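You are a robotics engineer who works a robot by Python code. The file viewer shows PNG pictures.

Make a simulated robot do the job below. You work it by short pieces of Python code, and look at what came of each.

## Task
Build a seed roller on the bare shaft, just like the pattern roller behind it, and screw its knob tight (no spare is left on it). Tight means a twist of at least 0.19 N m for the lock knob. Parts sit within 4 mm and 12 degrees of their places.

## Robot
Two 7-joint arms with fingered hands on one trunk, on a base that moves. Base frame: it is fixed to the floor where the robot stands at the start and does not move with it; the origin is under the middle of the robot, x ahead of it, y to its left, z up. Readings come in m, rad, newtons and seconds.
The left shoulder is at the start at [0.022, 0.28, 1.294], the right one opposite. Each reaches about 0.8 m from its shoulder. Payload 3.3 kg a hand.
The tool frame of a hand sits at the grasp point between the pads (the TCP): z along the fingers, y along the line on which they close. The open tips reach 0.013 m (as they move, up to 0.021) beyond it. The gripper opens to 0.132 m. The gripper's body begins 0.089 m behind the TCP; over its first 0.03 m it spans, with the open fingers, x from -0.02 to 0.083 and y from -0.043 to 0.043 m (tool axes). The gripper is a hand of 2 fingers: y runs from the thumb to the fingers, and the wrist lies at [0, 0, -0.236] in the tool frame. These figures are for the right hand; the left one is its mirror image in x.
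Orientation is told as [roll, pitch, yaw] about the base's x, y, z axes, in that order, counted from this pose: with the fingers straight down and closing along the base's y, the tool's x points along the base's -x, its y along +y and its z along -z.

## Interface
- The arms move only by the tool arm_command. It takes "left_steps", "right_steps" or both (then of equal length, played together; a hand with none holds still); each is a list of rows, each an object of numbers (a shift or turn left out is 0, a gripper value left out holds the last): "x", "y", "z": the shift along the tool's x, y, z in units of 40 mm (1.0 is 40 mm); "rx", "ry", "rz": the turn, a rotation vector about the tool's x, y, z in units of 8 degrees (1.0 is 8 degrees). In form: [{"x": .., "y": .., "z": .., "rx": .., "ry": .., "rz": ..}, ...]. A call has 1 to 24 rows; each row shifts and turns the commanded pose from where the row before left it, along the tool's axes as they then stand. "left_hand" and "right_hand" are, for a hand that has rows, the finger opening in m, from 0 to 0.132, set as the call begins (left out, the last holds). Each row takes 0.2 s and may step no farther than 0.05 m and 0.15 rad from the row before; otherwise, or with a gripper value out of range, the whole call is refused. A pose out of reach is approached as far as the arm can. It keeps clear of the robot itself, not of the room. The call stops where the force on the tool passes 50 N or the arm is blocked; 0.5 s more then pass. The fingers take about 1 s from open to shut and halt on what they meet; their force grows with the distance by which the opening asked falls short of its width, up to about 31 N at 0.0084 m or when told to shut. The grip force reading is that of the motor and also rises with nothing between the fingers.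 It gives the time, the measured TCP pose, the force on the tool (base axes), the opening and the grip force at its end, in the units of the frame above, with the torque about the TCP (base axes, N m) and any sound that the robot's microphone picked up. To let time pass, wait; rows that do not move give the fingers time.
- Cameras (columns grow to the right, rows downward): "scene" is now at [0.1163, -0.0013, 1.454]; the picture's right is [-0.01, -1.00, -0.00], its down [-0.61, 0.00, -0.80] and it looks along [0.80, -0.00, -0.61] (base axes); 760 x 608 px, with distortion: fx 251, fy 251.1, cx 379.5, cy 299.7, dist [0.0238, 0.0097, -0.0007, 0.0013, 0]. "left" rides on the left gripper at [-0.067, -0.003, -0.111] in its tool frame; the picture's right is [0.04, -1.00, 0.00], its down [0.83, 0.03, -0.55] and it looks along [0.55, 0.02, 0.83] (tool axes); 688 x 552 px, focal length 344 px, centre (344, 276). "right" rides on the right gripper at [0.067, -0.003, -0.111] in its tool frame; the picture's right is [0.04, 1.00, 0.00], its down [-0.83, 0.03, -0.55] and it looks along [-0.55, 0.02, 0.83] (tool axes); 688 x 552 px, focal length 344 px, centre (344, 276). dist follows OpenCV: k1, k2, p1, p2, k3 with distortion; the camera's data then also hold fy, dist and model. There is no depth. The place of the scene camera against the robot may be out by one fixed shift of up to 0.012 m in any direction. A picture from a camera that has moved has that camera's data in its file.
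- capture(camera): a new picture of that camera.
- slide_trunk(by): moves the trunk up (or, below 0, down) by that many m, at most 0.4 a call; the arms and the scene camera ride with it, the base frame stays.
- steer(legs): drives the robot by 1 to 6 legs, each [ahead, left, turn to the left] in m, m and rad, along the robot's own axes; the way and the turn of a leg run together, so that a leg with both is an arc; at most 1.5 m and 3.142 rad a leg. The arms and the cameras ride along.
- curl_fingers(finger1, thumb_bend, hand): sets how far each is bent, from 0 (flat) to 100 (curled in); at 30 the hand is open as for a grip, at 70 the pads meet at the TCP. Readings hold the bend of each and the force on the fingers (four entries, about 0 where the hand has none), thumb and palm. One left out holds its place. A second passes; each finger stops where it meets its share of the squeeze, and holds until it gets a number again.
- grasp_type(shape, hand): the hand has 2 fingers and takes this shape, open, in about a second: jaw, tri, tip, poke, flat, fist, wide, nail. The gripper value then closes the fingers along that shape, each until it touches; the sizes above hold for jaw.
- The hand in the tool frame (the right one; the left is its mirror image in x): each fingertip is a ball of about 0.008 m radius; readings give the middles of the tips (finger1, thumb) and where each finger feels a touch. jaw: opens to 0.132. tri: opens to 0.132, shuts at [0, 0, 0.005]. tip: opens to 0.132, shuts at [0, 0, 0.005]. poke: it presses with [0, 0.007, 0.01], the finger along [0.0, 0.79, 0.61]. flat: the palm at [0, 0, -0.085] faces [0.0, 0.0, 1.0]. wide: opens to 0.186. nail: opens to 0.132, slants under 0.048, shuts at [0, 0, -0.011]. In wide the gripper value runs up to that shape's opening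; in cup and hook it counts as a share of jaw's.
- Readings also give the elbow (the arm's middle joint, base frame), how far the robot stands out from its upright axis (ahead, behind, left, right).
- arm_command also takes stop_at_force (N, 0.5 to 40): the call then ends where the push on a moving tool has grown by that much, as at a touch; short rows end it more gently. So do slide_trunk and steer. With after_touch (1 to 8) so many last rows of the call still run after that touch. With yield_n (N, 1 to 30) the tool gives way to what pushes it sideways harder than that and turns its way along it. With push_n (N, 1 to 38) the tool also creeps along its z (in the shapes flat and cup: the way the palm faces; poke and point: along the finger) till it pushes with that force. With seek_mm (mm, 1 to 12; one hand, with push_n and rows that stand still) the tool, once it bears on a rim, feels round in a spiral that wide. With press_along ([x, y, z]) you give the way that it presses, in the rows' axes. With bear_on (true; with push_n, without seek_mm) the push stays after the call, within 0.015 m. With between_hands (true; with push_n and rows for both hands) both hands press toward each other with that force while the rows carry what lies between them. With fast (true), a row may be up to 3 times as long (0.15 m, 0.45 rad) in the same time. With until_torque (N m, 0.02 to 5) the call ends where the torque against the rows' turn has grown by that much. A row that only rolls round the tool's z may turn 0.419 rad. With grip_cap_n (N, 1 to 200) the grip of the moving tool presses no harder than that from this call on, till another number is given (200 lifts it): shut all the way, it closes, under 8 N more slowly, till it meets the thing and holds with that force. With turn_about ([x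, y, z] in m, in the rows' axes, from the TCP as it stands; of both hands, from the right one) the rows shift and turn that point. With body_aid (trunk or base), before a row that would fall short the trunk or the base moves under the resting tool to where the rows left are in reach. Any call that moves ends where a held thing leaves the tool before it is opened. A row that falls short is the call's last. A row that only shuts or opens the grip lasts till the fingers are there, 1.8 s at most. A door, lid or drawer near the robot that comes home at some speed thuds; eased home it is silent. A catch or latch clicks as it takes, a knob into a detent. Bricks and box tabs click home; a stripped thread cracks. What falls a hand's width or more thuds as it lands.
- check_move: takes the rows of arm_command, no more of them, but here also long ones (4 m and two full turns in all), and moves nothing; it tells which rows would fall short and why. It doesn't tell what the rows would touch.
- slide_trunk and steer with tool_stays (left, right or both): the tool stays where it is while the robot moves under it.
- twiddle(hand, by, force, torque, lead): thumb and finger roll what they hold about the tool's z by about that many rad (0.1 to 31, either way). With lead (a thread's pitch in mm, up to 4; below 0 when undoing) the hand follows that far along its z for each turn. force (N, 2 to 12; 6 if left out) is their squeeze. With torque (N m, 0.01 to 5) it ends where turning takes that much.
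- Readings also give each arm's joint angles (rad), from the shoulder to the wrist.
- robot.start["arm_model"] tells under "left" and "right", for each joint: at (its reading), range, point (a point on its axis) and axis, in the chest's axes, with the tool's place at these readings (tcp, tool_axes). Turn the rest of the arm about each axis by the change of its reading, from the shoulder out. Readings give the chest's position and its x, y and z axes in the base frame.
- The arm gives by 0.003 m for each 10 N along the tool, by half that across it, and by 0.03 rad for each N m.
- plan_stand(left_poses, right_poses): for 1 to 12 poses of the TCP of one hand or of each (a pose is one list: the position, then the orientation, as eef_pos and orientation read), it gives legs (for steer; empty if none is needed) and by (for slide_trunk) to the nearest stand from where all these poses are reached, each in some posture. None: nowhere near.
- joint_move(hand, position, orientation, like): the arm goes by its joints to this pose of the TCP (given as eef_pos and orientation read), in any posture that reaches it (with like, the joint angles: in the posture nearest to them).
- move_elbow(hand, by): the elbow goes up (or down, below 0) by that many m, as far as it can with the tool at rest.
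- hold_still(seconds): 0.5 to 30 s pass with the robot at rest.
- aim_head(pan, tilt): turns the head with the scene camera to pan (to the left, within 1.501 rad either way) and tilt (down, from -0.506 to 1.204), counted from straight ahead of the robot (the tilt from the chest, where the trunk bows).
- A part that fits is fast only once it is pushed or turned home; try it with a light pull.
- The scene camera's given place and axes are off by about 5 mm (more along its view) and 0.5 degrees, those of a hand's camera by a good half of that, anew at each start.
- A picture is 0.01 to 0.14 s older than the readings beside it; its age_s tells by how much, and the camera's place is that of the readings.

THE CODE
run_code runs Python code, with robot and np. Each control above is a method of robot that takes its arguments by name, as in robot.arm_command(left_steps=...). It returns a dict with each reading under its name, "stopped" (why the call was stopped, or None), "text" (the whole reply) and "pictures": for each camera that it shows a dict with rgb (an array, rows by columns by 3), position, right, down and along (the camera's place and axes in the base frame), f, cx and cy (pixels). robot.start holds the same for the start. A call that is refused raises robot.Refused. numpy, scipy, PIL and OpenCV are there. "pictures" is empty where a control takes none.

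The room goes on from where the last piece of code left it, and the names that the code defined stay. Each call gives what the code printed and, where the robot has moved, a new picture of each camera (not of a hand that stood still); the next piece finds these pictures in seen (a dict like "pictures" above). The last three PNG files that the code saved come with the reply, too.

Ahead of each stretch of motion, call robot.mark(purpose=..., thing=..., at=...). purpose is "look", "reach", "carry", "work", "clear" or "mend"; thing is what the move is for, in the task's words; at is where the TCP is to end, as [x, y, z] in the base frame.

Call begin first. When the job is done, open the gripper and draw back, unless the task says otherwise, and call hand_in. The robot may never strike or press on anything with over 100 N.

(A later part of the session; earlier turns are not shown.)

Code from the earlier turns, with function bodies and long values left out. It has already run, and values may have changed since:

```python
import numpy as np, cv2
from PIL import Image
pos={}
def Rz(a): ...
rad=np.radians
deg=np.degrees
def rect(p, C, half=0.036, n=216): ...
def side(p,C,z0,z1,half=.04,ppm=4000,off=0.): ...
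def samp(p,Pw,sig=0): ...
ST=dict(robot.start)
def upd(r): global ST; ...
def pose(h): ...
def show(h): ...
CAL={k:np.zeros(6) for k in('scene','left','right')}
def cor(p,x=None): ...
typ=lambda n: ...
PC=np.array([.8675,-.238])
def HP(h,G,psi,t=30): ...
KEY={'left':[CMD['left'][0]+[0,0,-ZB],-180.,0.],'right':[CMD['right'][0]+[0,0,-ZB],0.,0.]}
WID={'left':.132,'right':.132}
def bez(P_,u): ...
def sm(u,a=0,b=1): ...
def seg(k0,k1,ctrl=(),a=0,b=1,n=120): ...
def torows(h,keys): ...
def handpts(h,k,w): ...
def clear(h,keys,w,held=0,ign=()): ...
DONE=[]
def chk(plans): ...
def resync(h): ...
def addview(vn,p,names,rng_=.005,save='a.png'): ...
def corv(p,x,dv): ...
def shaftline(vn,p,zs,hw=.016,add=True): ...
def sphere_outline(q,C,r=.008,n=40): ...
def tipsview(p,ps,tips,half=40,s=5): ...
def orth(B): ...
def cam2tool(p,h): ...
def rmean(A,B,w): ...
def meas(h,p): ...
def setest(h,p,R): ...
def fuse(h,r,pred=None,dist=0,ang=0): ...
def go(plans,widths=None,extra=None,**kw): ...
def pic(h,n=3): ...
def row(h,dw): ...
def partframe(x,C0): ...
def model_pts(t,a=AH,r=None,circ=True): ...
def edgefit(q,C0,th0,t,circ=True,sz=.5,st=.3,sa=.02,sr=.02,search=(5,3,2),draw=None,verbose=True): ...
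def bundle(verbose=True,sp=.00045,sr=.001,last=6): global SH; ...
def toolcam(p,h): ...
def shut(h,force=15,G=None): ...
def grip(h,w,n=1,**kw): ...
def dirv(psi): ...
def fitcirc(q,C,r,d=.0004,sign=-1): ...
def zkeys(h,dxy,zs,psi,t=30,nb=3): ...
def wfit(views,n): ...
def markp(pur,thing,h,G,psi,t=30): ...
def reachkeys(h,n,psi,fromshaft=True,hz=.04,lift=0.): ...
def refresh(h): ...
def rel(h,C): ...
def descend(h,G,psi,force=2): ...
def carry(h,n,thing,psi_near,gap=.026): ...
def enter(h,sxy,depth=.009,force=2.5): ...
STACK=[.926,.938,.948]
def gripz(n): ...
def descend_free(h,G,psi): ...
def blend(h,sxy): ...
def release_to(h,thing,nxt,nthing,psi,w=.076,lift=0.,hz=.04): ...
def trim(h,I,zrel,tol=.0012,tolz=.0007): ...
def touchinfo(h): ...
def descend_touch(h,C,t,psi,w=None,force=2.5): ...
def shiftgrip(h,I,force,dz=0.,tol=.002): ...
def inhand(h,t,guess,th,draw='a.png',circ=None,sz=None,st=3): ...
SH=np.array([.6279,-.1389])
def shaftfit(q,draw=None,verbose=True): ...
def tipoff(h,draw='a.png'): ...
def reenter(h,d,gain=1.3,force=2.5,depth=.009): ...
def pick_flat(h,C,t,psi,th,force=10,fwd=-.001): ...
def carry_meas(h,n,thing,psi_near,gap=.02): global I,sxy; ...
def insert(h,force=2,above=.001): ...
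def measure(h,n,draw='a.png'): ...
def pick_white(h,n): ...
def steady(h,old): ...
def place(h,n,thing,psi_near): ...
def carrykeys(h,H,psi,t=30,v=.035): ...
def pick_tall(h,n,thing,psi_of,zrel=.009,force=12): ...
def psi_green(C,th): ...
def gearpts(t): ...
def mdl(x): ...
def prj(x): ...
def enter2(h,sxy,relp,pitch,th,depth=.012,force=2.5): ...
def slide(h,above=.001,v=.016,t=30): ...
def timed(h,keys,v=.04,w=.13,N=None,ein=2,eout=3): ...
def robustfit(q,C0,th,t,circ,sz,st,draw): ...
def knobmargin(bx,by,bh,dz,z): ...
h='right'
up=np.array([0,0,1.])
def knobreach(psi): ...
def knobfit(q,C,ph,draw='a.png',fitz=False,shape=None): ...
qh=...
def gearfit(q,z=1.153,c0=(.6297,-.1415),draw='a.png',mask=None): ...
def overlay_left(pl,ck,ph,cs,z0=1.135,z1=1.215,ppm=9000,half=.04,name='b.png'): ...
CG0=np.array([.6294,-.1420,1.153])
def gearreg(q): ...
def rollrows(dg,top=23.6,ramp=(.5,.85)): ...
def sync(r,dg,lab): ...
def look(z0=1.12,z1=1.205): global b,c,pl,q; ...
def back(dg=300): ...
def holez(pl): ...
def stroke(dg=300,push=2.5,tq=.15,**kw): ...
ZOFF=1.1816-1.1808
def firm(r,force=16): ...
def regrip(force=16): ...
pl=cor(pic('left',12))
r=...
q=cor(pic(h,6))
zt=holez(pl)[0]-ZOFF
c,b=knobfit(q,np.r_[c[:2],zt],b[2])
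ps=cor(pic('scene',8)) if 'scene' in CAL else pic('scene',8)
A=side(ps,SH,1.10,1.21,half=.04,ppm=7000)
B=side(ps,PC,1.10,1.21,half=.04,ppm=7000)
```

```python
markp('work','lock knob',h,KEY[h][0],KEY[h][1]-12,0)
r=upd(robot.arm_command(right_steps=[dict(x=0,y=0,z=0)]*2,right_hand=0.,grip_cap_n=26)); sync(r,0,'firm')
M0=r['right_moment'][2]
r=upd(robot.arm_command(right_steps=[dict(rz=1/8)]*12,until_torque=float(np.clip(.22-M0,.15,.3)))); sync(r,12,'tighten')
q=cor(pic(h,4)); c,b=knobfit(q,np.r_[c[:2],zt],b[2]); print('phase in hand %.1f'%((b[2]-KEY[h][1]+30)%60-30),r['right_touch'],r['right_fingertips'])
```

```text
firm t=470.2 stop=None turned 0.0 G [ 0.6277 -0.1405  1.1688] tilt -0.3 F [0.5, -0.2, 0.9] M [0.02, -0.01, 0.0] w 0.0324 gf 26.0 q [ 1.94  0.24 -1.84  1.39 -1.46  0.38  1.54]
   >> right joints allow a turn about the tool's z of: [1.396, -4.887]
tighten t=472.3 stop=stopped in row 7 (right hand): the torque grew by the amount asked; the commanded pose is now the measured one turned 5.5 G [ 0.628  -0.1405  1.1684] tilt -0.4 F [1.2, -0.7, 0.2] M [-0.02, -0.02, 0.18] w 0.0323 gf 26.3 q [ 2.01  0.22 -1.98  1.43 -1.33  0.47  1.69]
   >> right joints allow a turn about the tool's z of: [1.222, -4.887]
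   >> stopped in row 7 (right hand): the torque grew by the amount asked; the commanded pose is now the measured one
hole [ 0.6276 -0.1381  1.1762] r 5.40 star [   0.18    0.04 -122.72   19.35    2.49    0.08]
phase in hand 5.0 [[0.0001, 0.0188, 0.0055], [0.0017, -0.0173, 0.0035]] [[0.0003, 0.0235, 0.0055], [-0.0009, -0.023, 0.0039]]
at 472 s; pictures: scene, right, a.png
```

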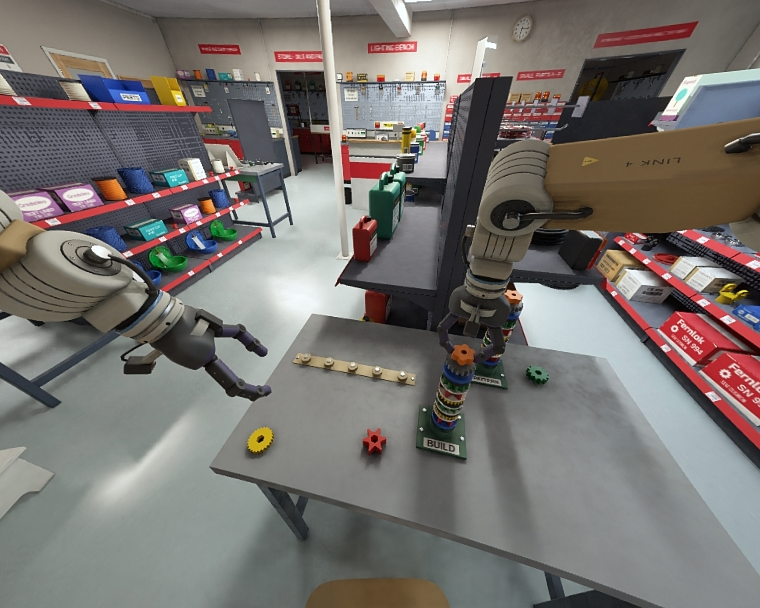

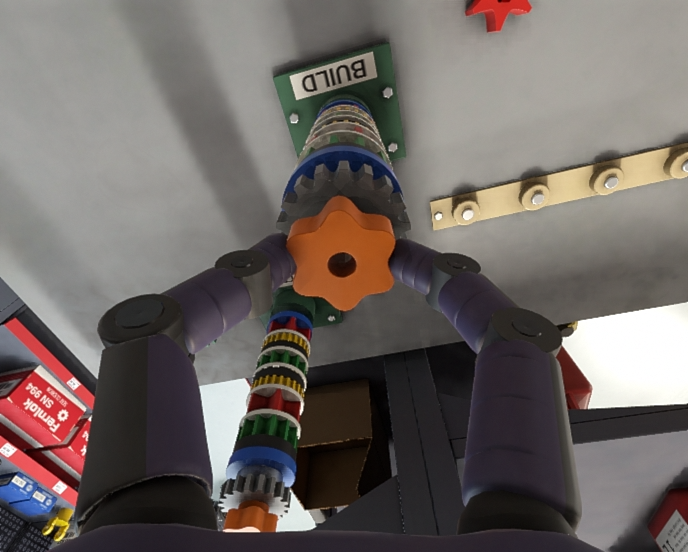

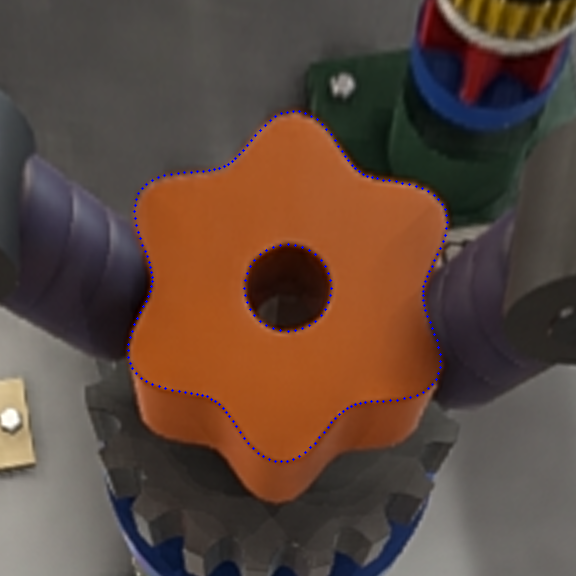

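```python
def gearph(q,cc):
    ca=np.arctan2(*(q['position'][:2]-cc[:2])[::-1]); a=ca+np.linspace(-rad(54),rad(54),216,endpoint=False); o=[]
    for rr in(.0262,.027):
        v=samp(q,np.r_[cc[:2],1.153]+np.c_[rr*np.cos(a),rr*np.sin(a),0*a]).mean(1); v=v-np.polyval(np.polyfit(a-ca,v,2),a-ca)
        z=(v*np.exp(20j*a)).mean(); o.append((round(deg(np.angle(z))/20%18,1),round(abs(z),1)))
    return o
print('rest',gearph(qh,CG0),'now',gearph(q,c)); ph0=b[2]
r=upd(robot.arm_command(right_steps=[dict(rz=1/8)]*12,until_torque=.10)); sync(r,12,'tighten')
q=cor(pic(h,4)); c,b=knobfit(q,np.r_[c[:2],zt],b[2]); print('knob turned %.1f'%(ph0-b[2]),'phase in hand %.1f'%((b[2]-KEY[h][1]+30)%60-30),gearph(q,c))
```

```text
rest [(np.float64(5.4), np.float64(1.7)), (np.float64(4.8), np.float64(2.8))] now [(np.float64(12.3), np.float64(1.9)), (np.float64(12.2), np.float64(2.5))]
tighten t=473.3 stop=stopped in row 3 (right hand): the torque grew by the amount asked; the commanded pose is now the measured one turned 0.7 G [ 0.628  -0.1404  1.1693] tilt -0.4 F [1.6, -0.5, 0.7] M [0.04, -0.01, 0.23] w 0.0326 gf 25.7 q [ 2.01  0.22 -1.98  1.43 -1.33  0.47  1.7 ]
   >> right joints allow a turn about the tool's z of: [1.222, -5.061]
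   >> stopped in row 3 (right hand): the torque grew by the amount asked; the commanded pose is now the measured one
hole [ 0.6281 -0.1381  1.1762] r 5.44 star [   0.17    0.08 -122.91   19.5     2.49    0.08]
knob turned 0.2 phase in hand 5.5 [(np.float64(12.9), np.float64(1.2)), (np.float64(11.7), np.float64(1.8))]
at 473 s; pictures: scene, a.png
```

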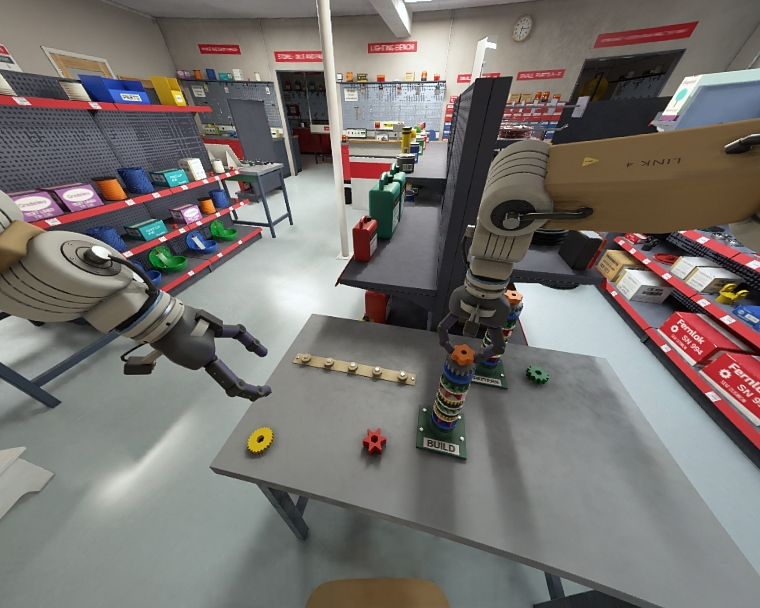

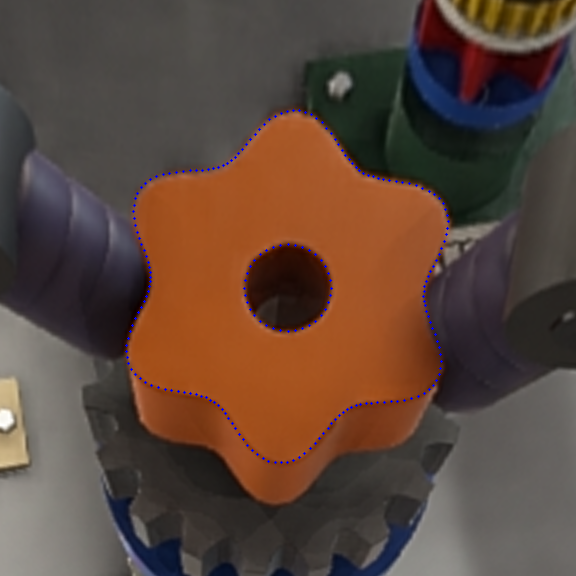

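```python
ph0=b[2]
r=upd(robot.arm_command(right_steps=[dict(rz=.5/8)]*2+[dict(x=0,y=0,z=0)]*3)); sync(r,1,'hold'); print(r.get('right_mean force'))
q=cor(pic(h,4)); c,b=knobfit(q,np.r_[c[:2],zt],b[2]); print('knob turned %.1f'%(ph0-b[2]),'phase in hand %.1f'%((b[2]-KEY[h][1]+30)%60-30),gearph(q,c)); qT=q; cT=c.copy(); phT=b[2]
pl=cor(pic('left',12)); print(holez(pl))
A=side(pl,SH,1.12,1.195,half=.036,ppm=9000); B=side(pl,PC,1.12,1.195,half=.036,ppm=9000)
Image.fromarray(np.hstack([A,B])).save('b.png')
```

```text
hold t=474.4 stop=None turned 0.9 G [ 0.6284 -0.1408  1.1688] tilt -0.3 F [3.9, 0.9, 1.2] M [0.08, 0.0, 0.33] w 0.0326 gf 26.2 q [ 2.03  0.22 -2.02  1.45 -1.29  0.49  1.74]
   >> right joints allow a turn about the tool's z of: [1.222, -5.061]
[3.02, 0.27, 0.87]
hole [ 0.6285 -0.1383  1.1762] r 5.41 star [   0.2     0.02 -122.49   19.39    2.44    0.13]
knob turned -0.4 phase in hand 6.8 [(np.float64(12.5), np.float64(1.9)), (np.float64(11.8), np.float64(2.5))]
(np.float64(1.177025), np.float64(0.4250000000000007))
at 474 s; pictures: scene, a.png, b.png
```

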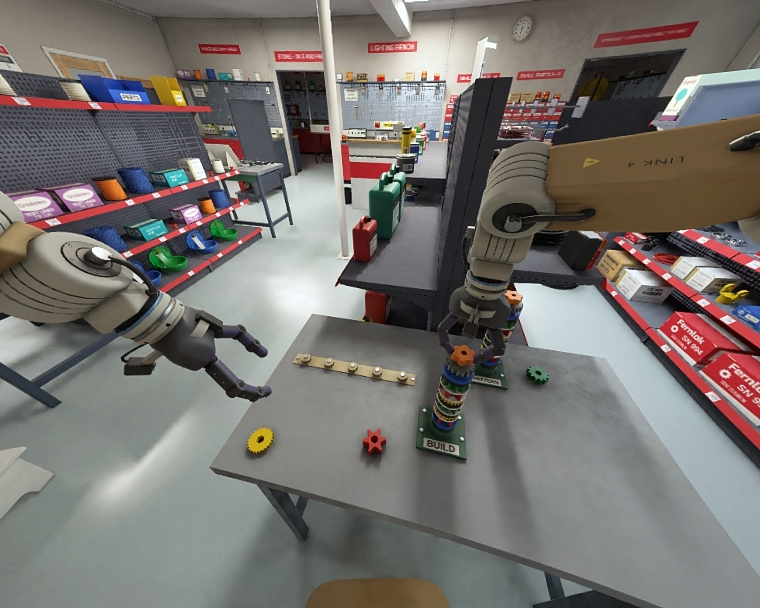

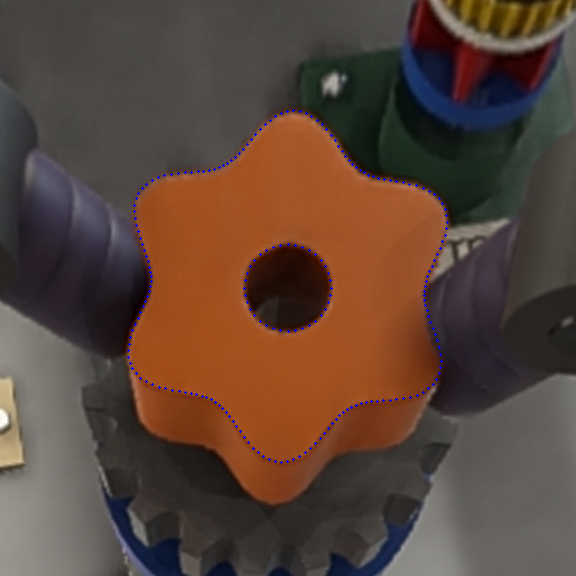

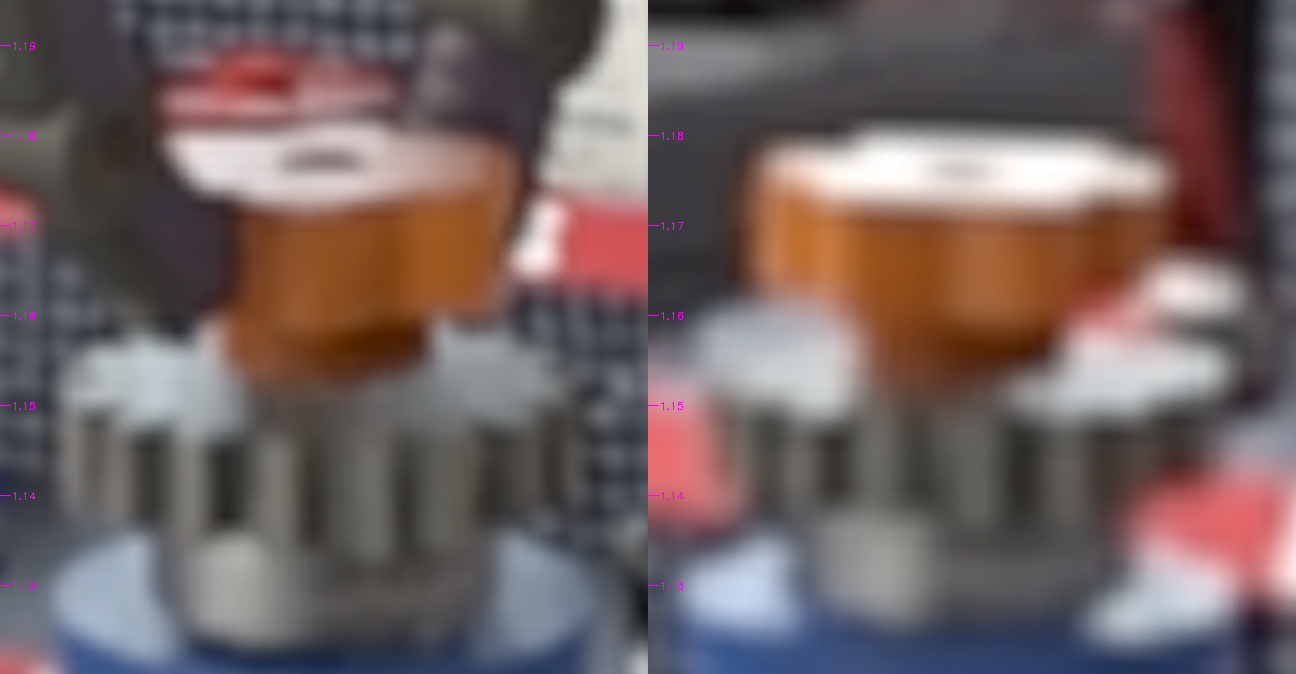

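```python
G=KEY[h][0].copy(); E=np.array([.525,-.235,1.215])
markp('clear','lock knob',h,E,25,25)
r=grip(h,.075)
q=cor(pic(h,4)); c,b=knobfit(q,np.r_[c[:2],zt],b[2],draw=None); print('knob sprang back %.1f'%(b[2]-phT),gearph(q,c))
STACK.append(1.177)
G=KEY[h][0].copy()
k=timed(h,seg(KEY[h],[E,25,25],[G+up*.05,G+up*.07+np.array([-.03,-.03,0])],.3,1),v=.03,ein=2,eout=3)
cl=clear(h,k[3:],.075,ign=['tip']); t=robot.check_move(right_steps=torows(h,k))['text']; print(len(k),cl,t)
for kk in k[:6]: print(kk[0].round(3))
if 'every row' in t and min(list(cl.values())+[1])>.004: r=go({h:k})
```

```text
right t=475.6 None err [-1.7  0.5 -0.6] w 0.0748 gf 0.0 F [-0.5, -0.3, 0.0] tips [[-0.0002, 0.0454, 0.005], [-0.0001, -0.0456, 0.0039]] [0.0, 0.0, 0.0, 0.0, 0.1, 0.0]
hole [ 0.6285 -0.138   1.1762] r 5.38 star [   0.19   -0.05 -121.86   19.35    2.41    0.03]
knob sprang back 0.6 [(np.float64(13.5), np.float64(3.3)), (np.float64(12.9), np.float64(3.9))]
11 {} right hand would fall short: row 9, 10, 11 (row 9: joint 4 at its end (1 is at the shoulder); short by 0.009 m and 0.035 rad; the last pose is in reach with the trunk moved by -0.1 m; with body_aid the robot looks for a place from which the rows are in reach)
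right fingertips at the last pose, as now bent (base frame): [[0.507, -0.195, 1.215], [0.545, -0.277, 1.215]]
[ 0.627 -0.141  1.178]
[ 0.624 -0.144  1.196]
[ 0.611 -0.156  1.214]
[ 0.601 -0.165  1.22 ]
[ 0.592 -0.174  1.223]
[ 0.583 -0.183  1.225]
at 476 s; pictures: scene, right
```

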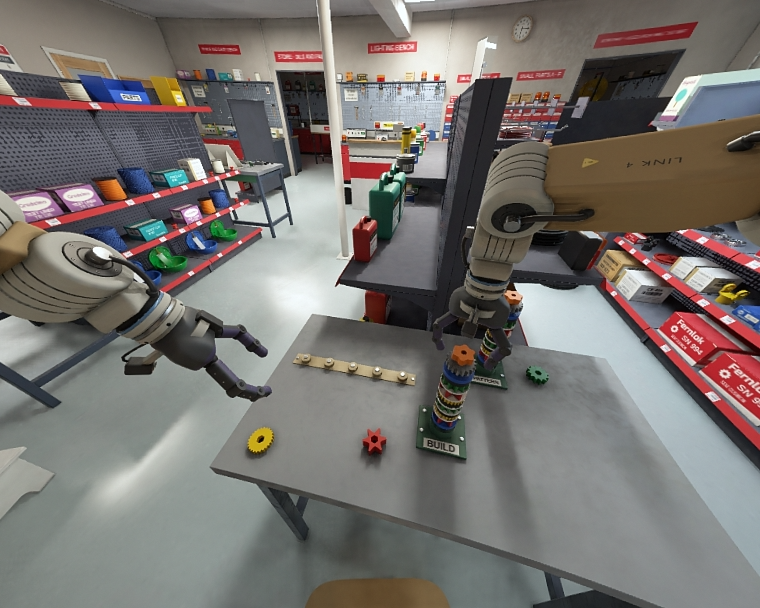

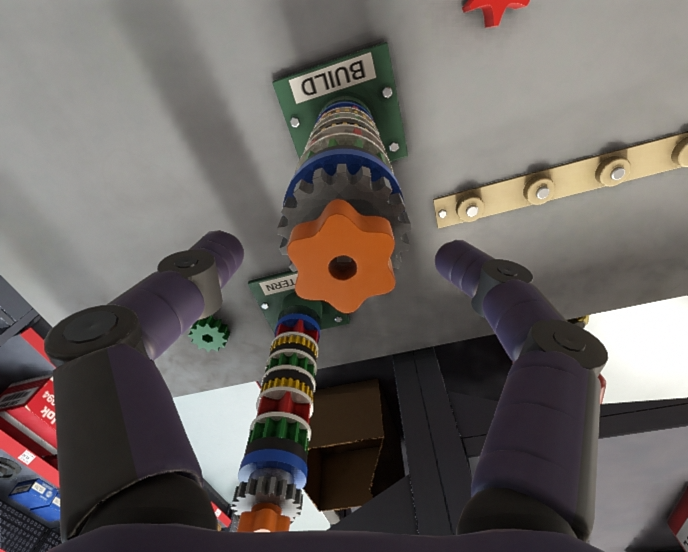

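```python
for E,ps,tt in((np.array([.59,-.30,1.21]),45,25),(np.array([.61,-.31,1.20]),45,20),(np.array([.60,-.32,1.20]),40,12)):
    k=timed(h,seg(KEY[h],[E,ps,tt],[G+up*.06,G+up*.09+np.array([-.01,-.04,0])],.3,1),v=.03,ein=2,eout=3)
    cl=clear(h,k[2:],.075,ign=['tip']); t=robot.check_move(right_steps=torows(h,k))['text']; print(len(k),cl,t,[kk[0].round(3) for kk in k[:5]])
    if 'every row' in t and min(list(cl.values())+[1])>.004:
        markp('clear','lock knob',h,E,ps,tt); r=go({h:k}); break
pr=cor(pic('right',8)); pl=cor(pic('left',8))
ims=[side(p_,C_,.90,1.195,half=.04,ppm=3400,off=.015) for p_ in(pr,pl) for C_ in(SH,PC)]
Image.fromarray(np.hstack(ims)).save('a.png')
```

```text
14 {} every row is in reach
right fingertips at the last pose, as now bent (base frame): [[0.559, -0.269, 1.21], [0.623, -0.334, 1.211]] [array([ 0.627, -0.141,  1.178]), array([ 0.627, -0.144,  1.196]), array([ 0.623, -0.158,  1.219]), array([ 0.62 , -0.17 ,  1.228]), array([ 0.618, -0.18 ,  1.231])]
right t=479.4 stop=None err [ 1.2  0.2 -0.9] [ 0.1  -0.06 -0.14] G [ 0.591  -0.2998  1.2092] psi 44.9 t 25.1 F [0.1, -0.4, 0.2] M [0.01, -0.02, 0.0] w 0.0749 gf 0.1 q [ 2.42  1.14 -2.05  2.49 -1.22  0.09  0.95]
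at 479 s; pictures: scene, right, a.png
```

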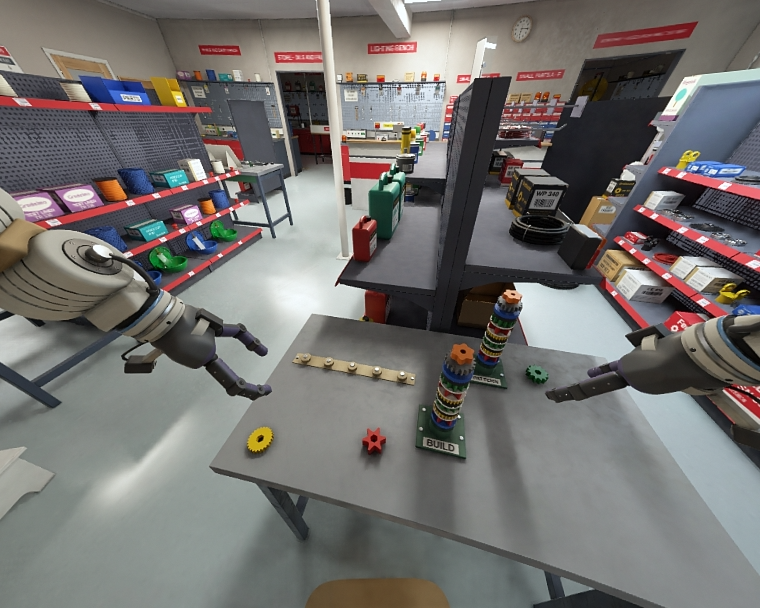

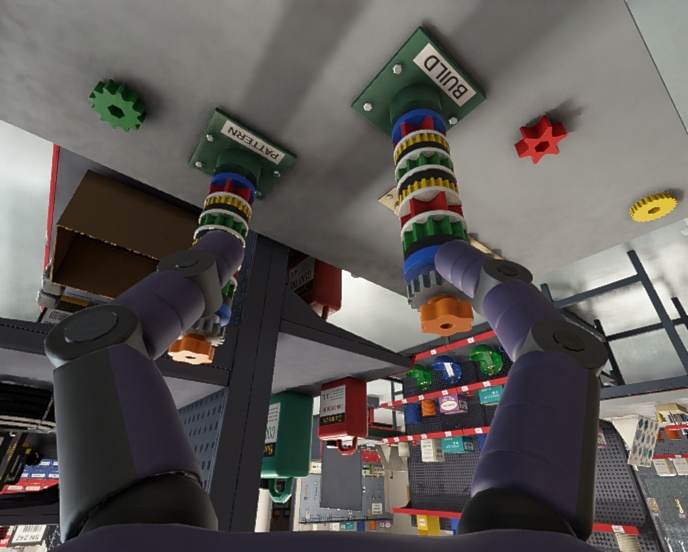

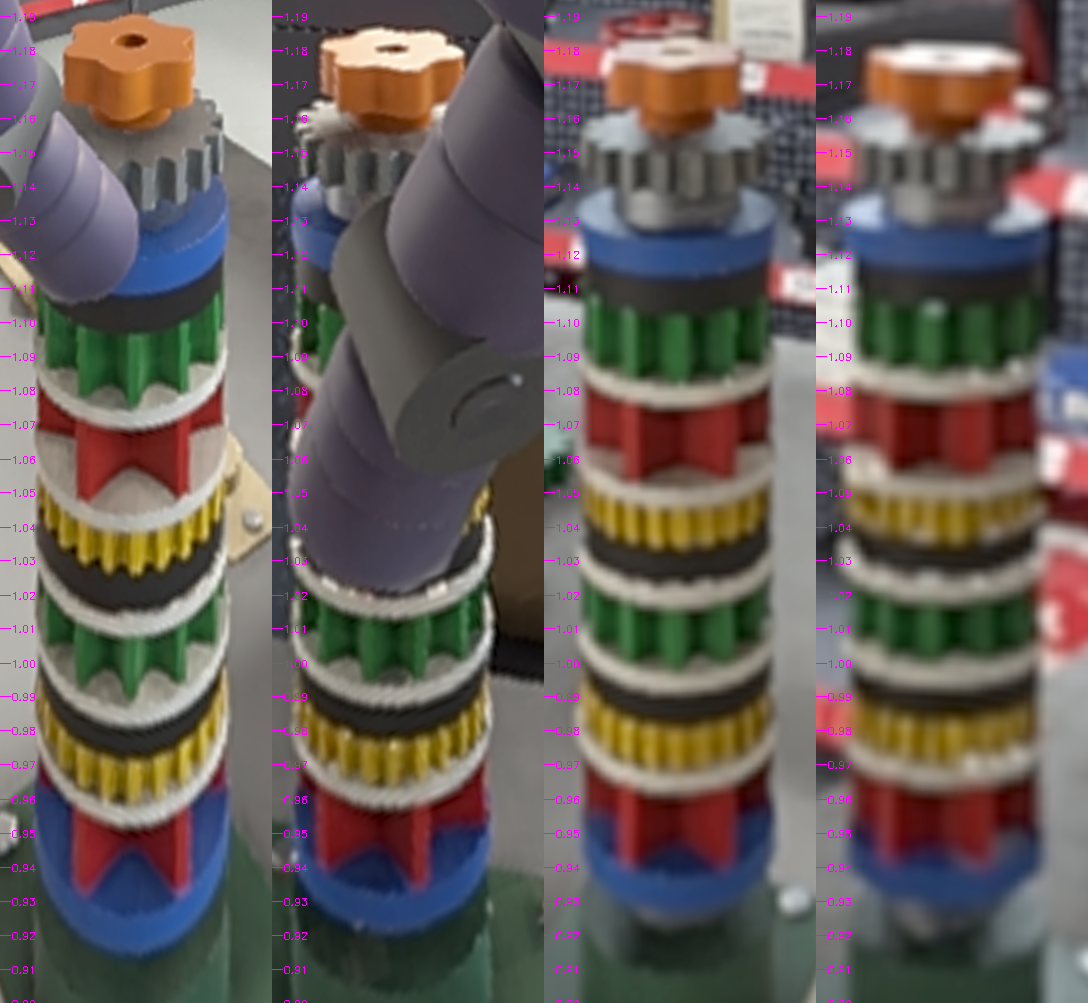

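```python
pr=cor(pic('right',12))
A=side(pr,SH,1.125,1.195,half=.036,ppm=9000); B=side(pr,PC,1.125,1.195,half=.036,ppm=9000)
Image.fromarray(np.hstack([A,B])).save('a.png')
Image.fromarray(np.hstack([rect(pr,np.array(pos[n]),.05,300) for n in('redA','yelA','greenC')])).save('b.png')
print({n:pos[n] for n in('redA','yelA','greenC')},[n for n in pos if n not in DONE])
```

```text
{'redA': array([0.5304, 0.009 , 0.9052]), 'yelA': array([0.4363, 0.2751, 0.8922]), 'greenC': array([ 0.8963, -0.3861,  0.9003])} ['yelA', 'redA', 'greenC']
at 479 s; pictures: a.png, b.png
```

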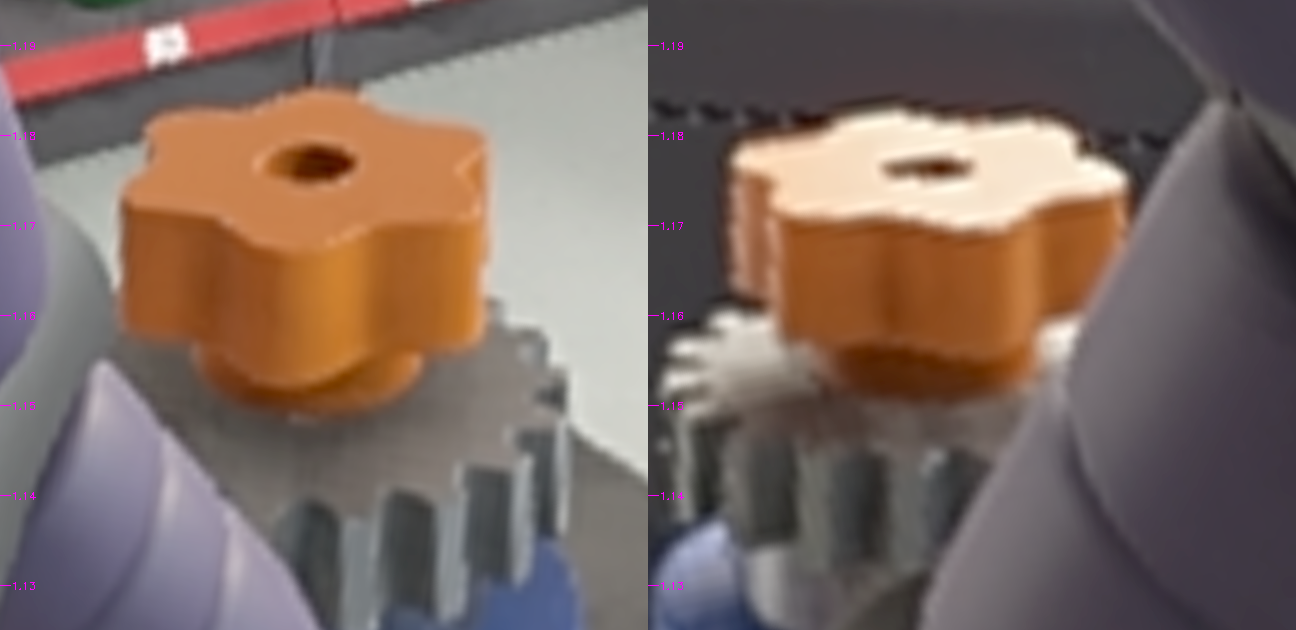

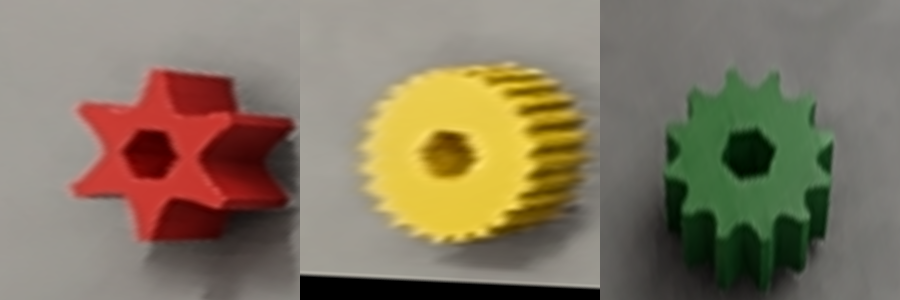

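Request:
hand_in()

```text
Handed in.
```

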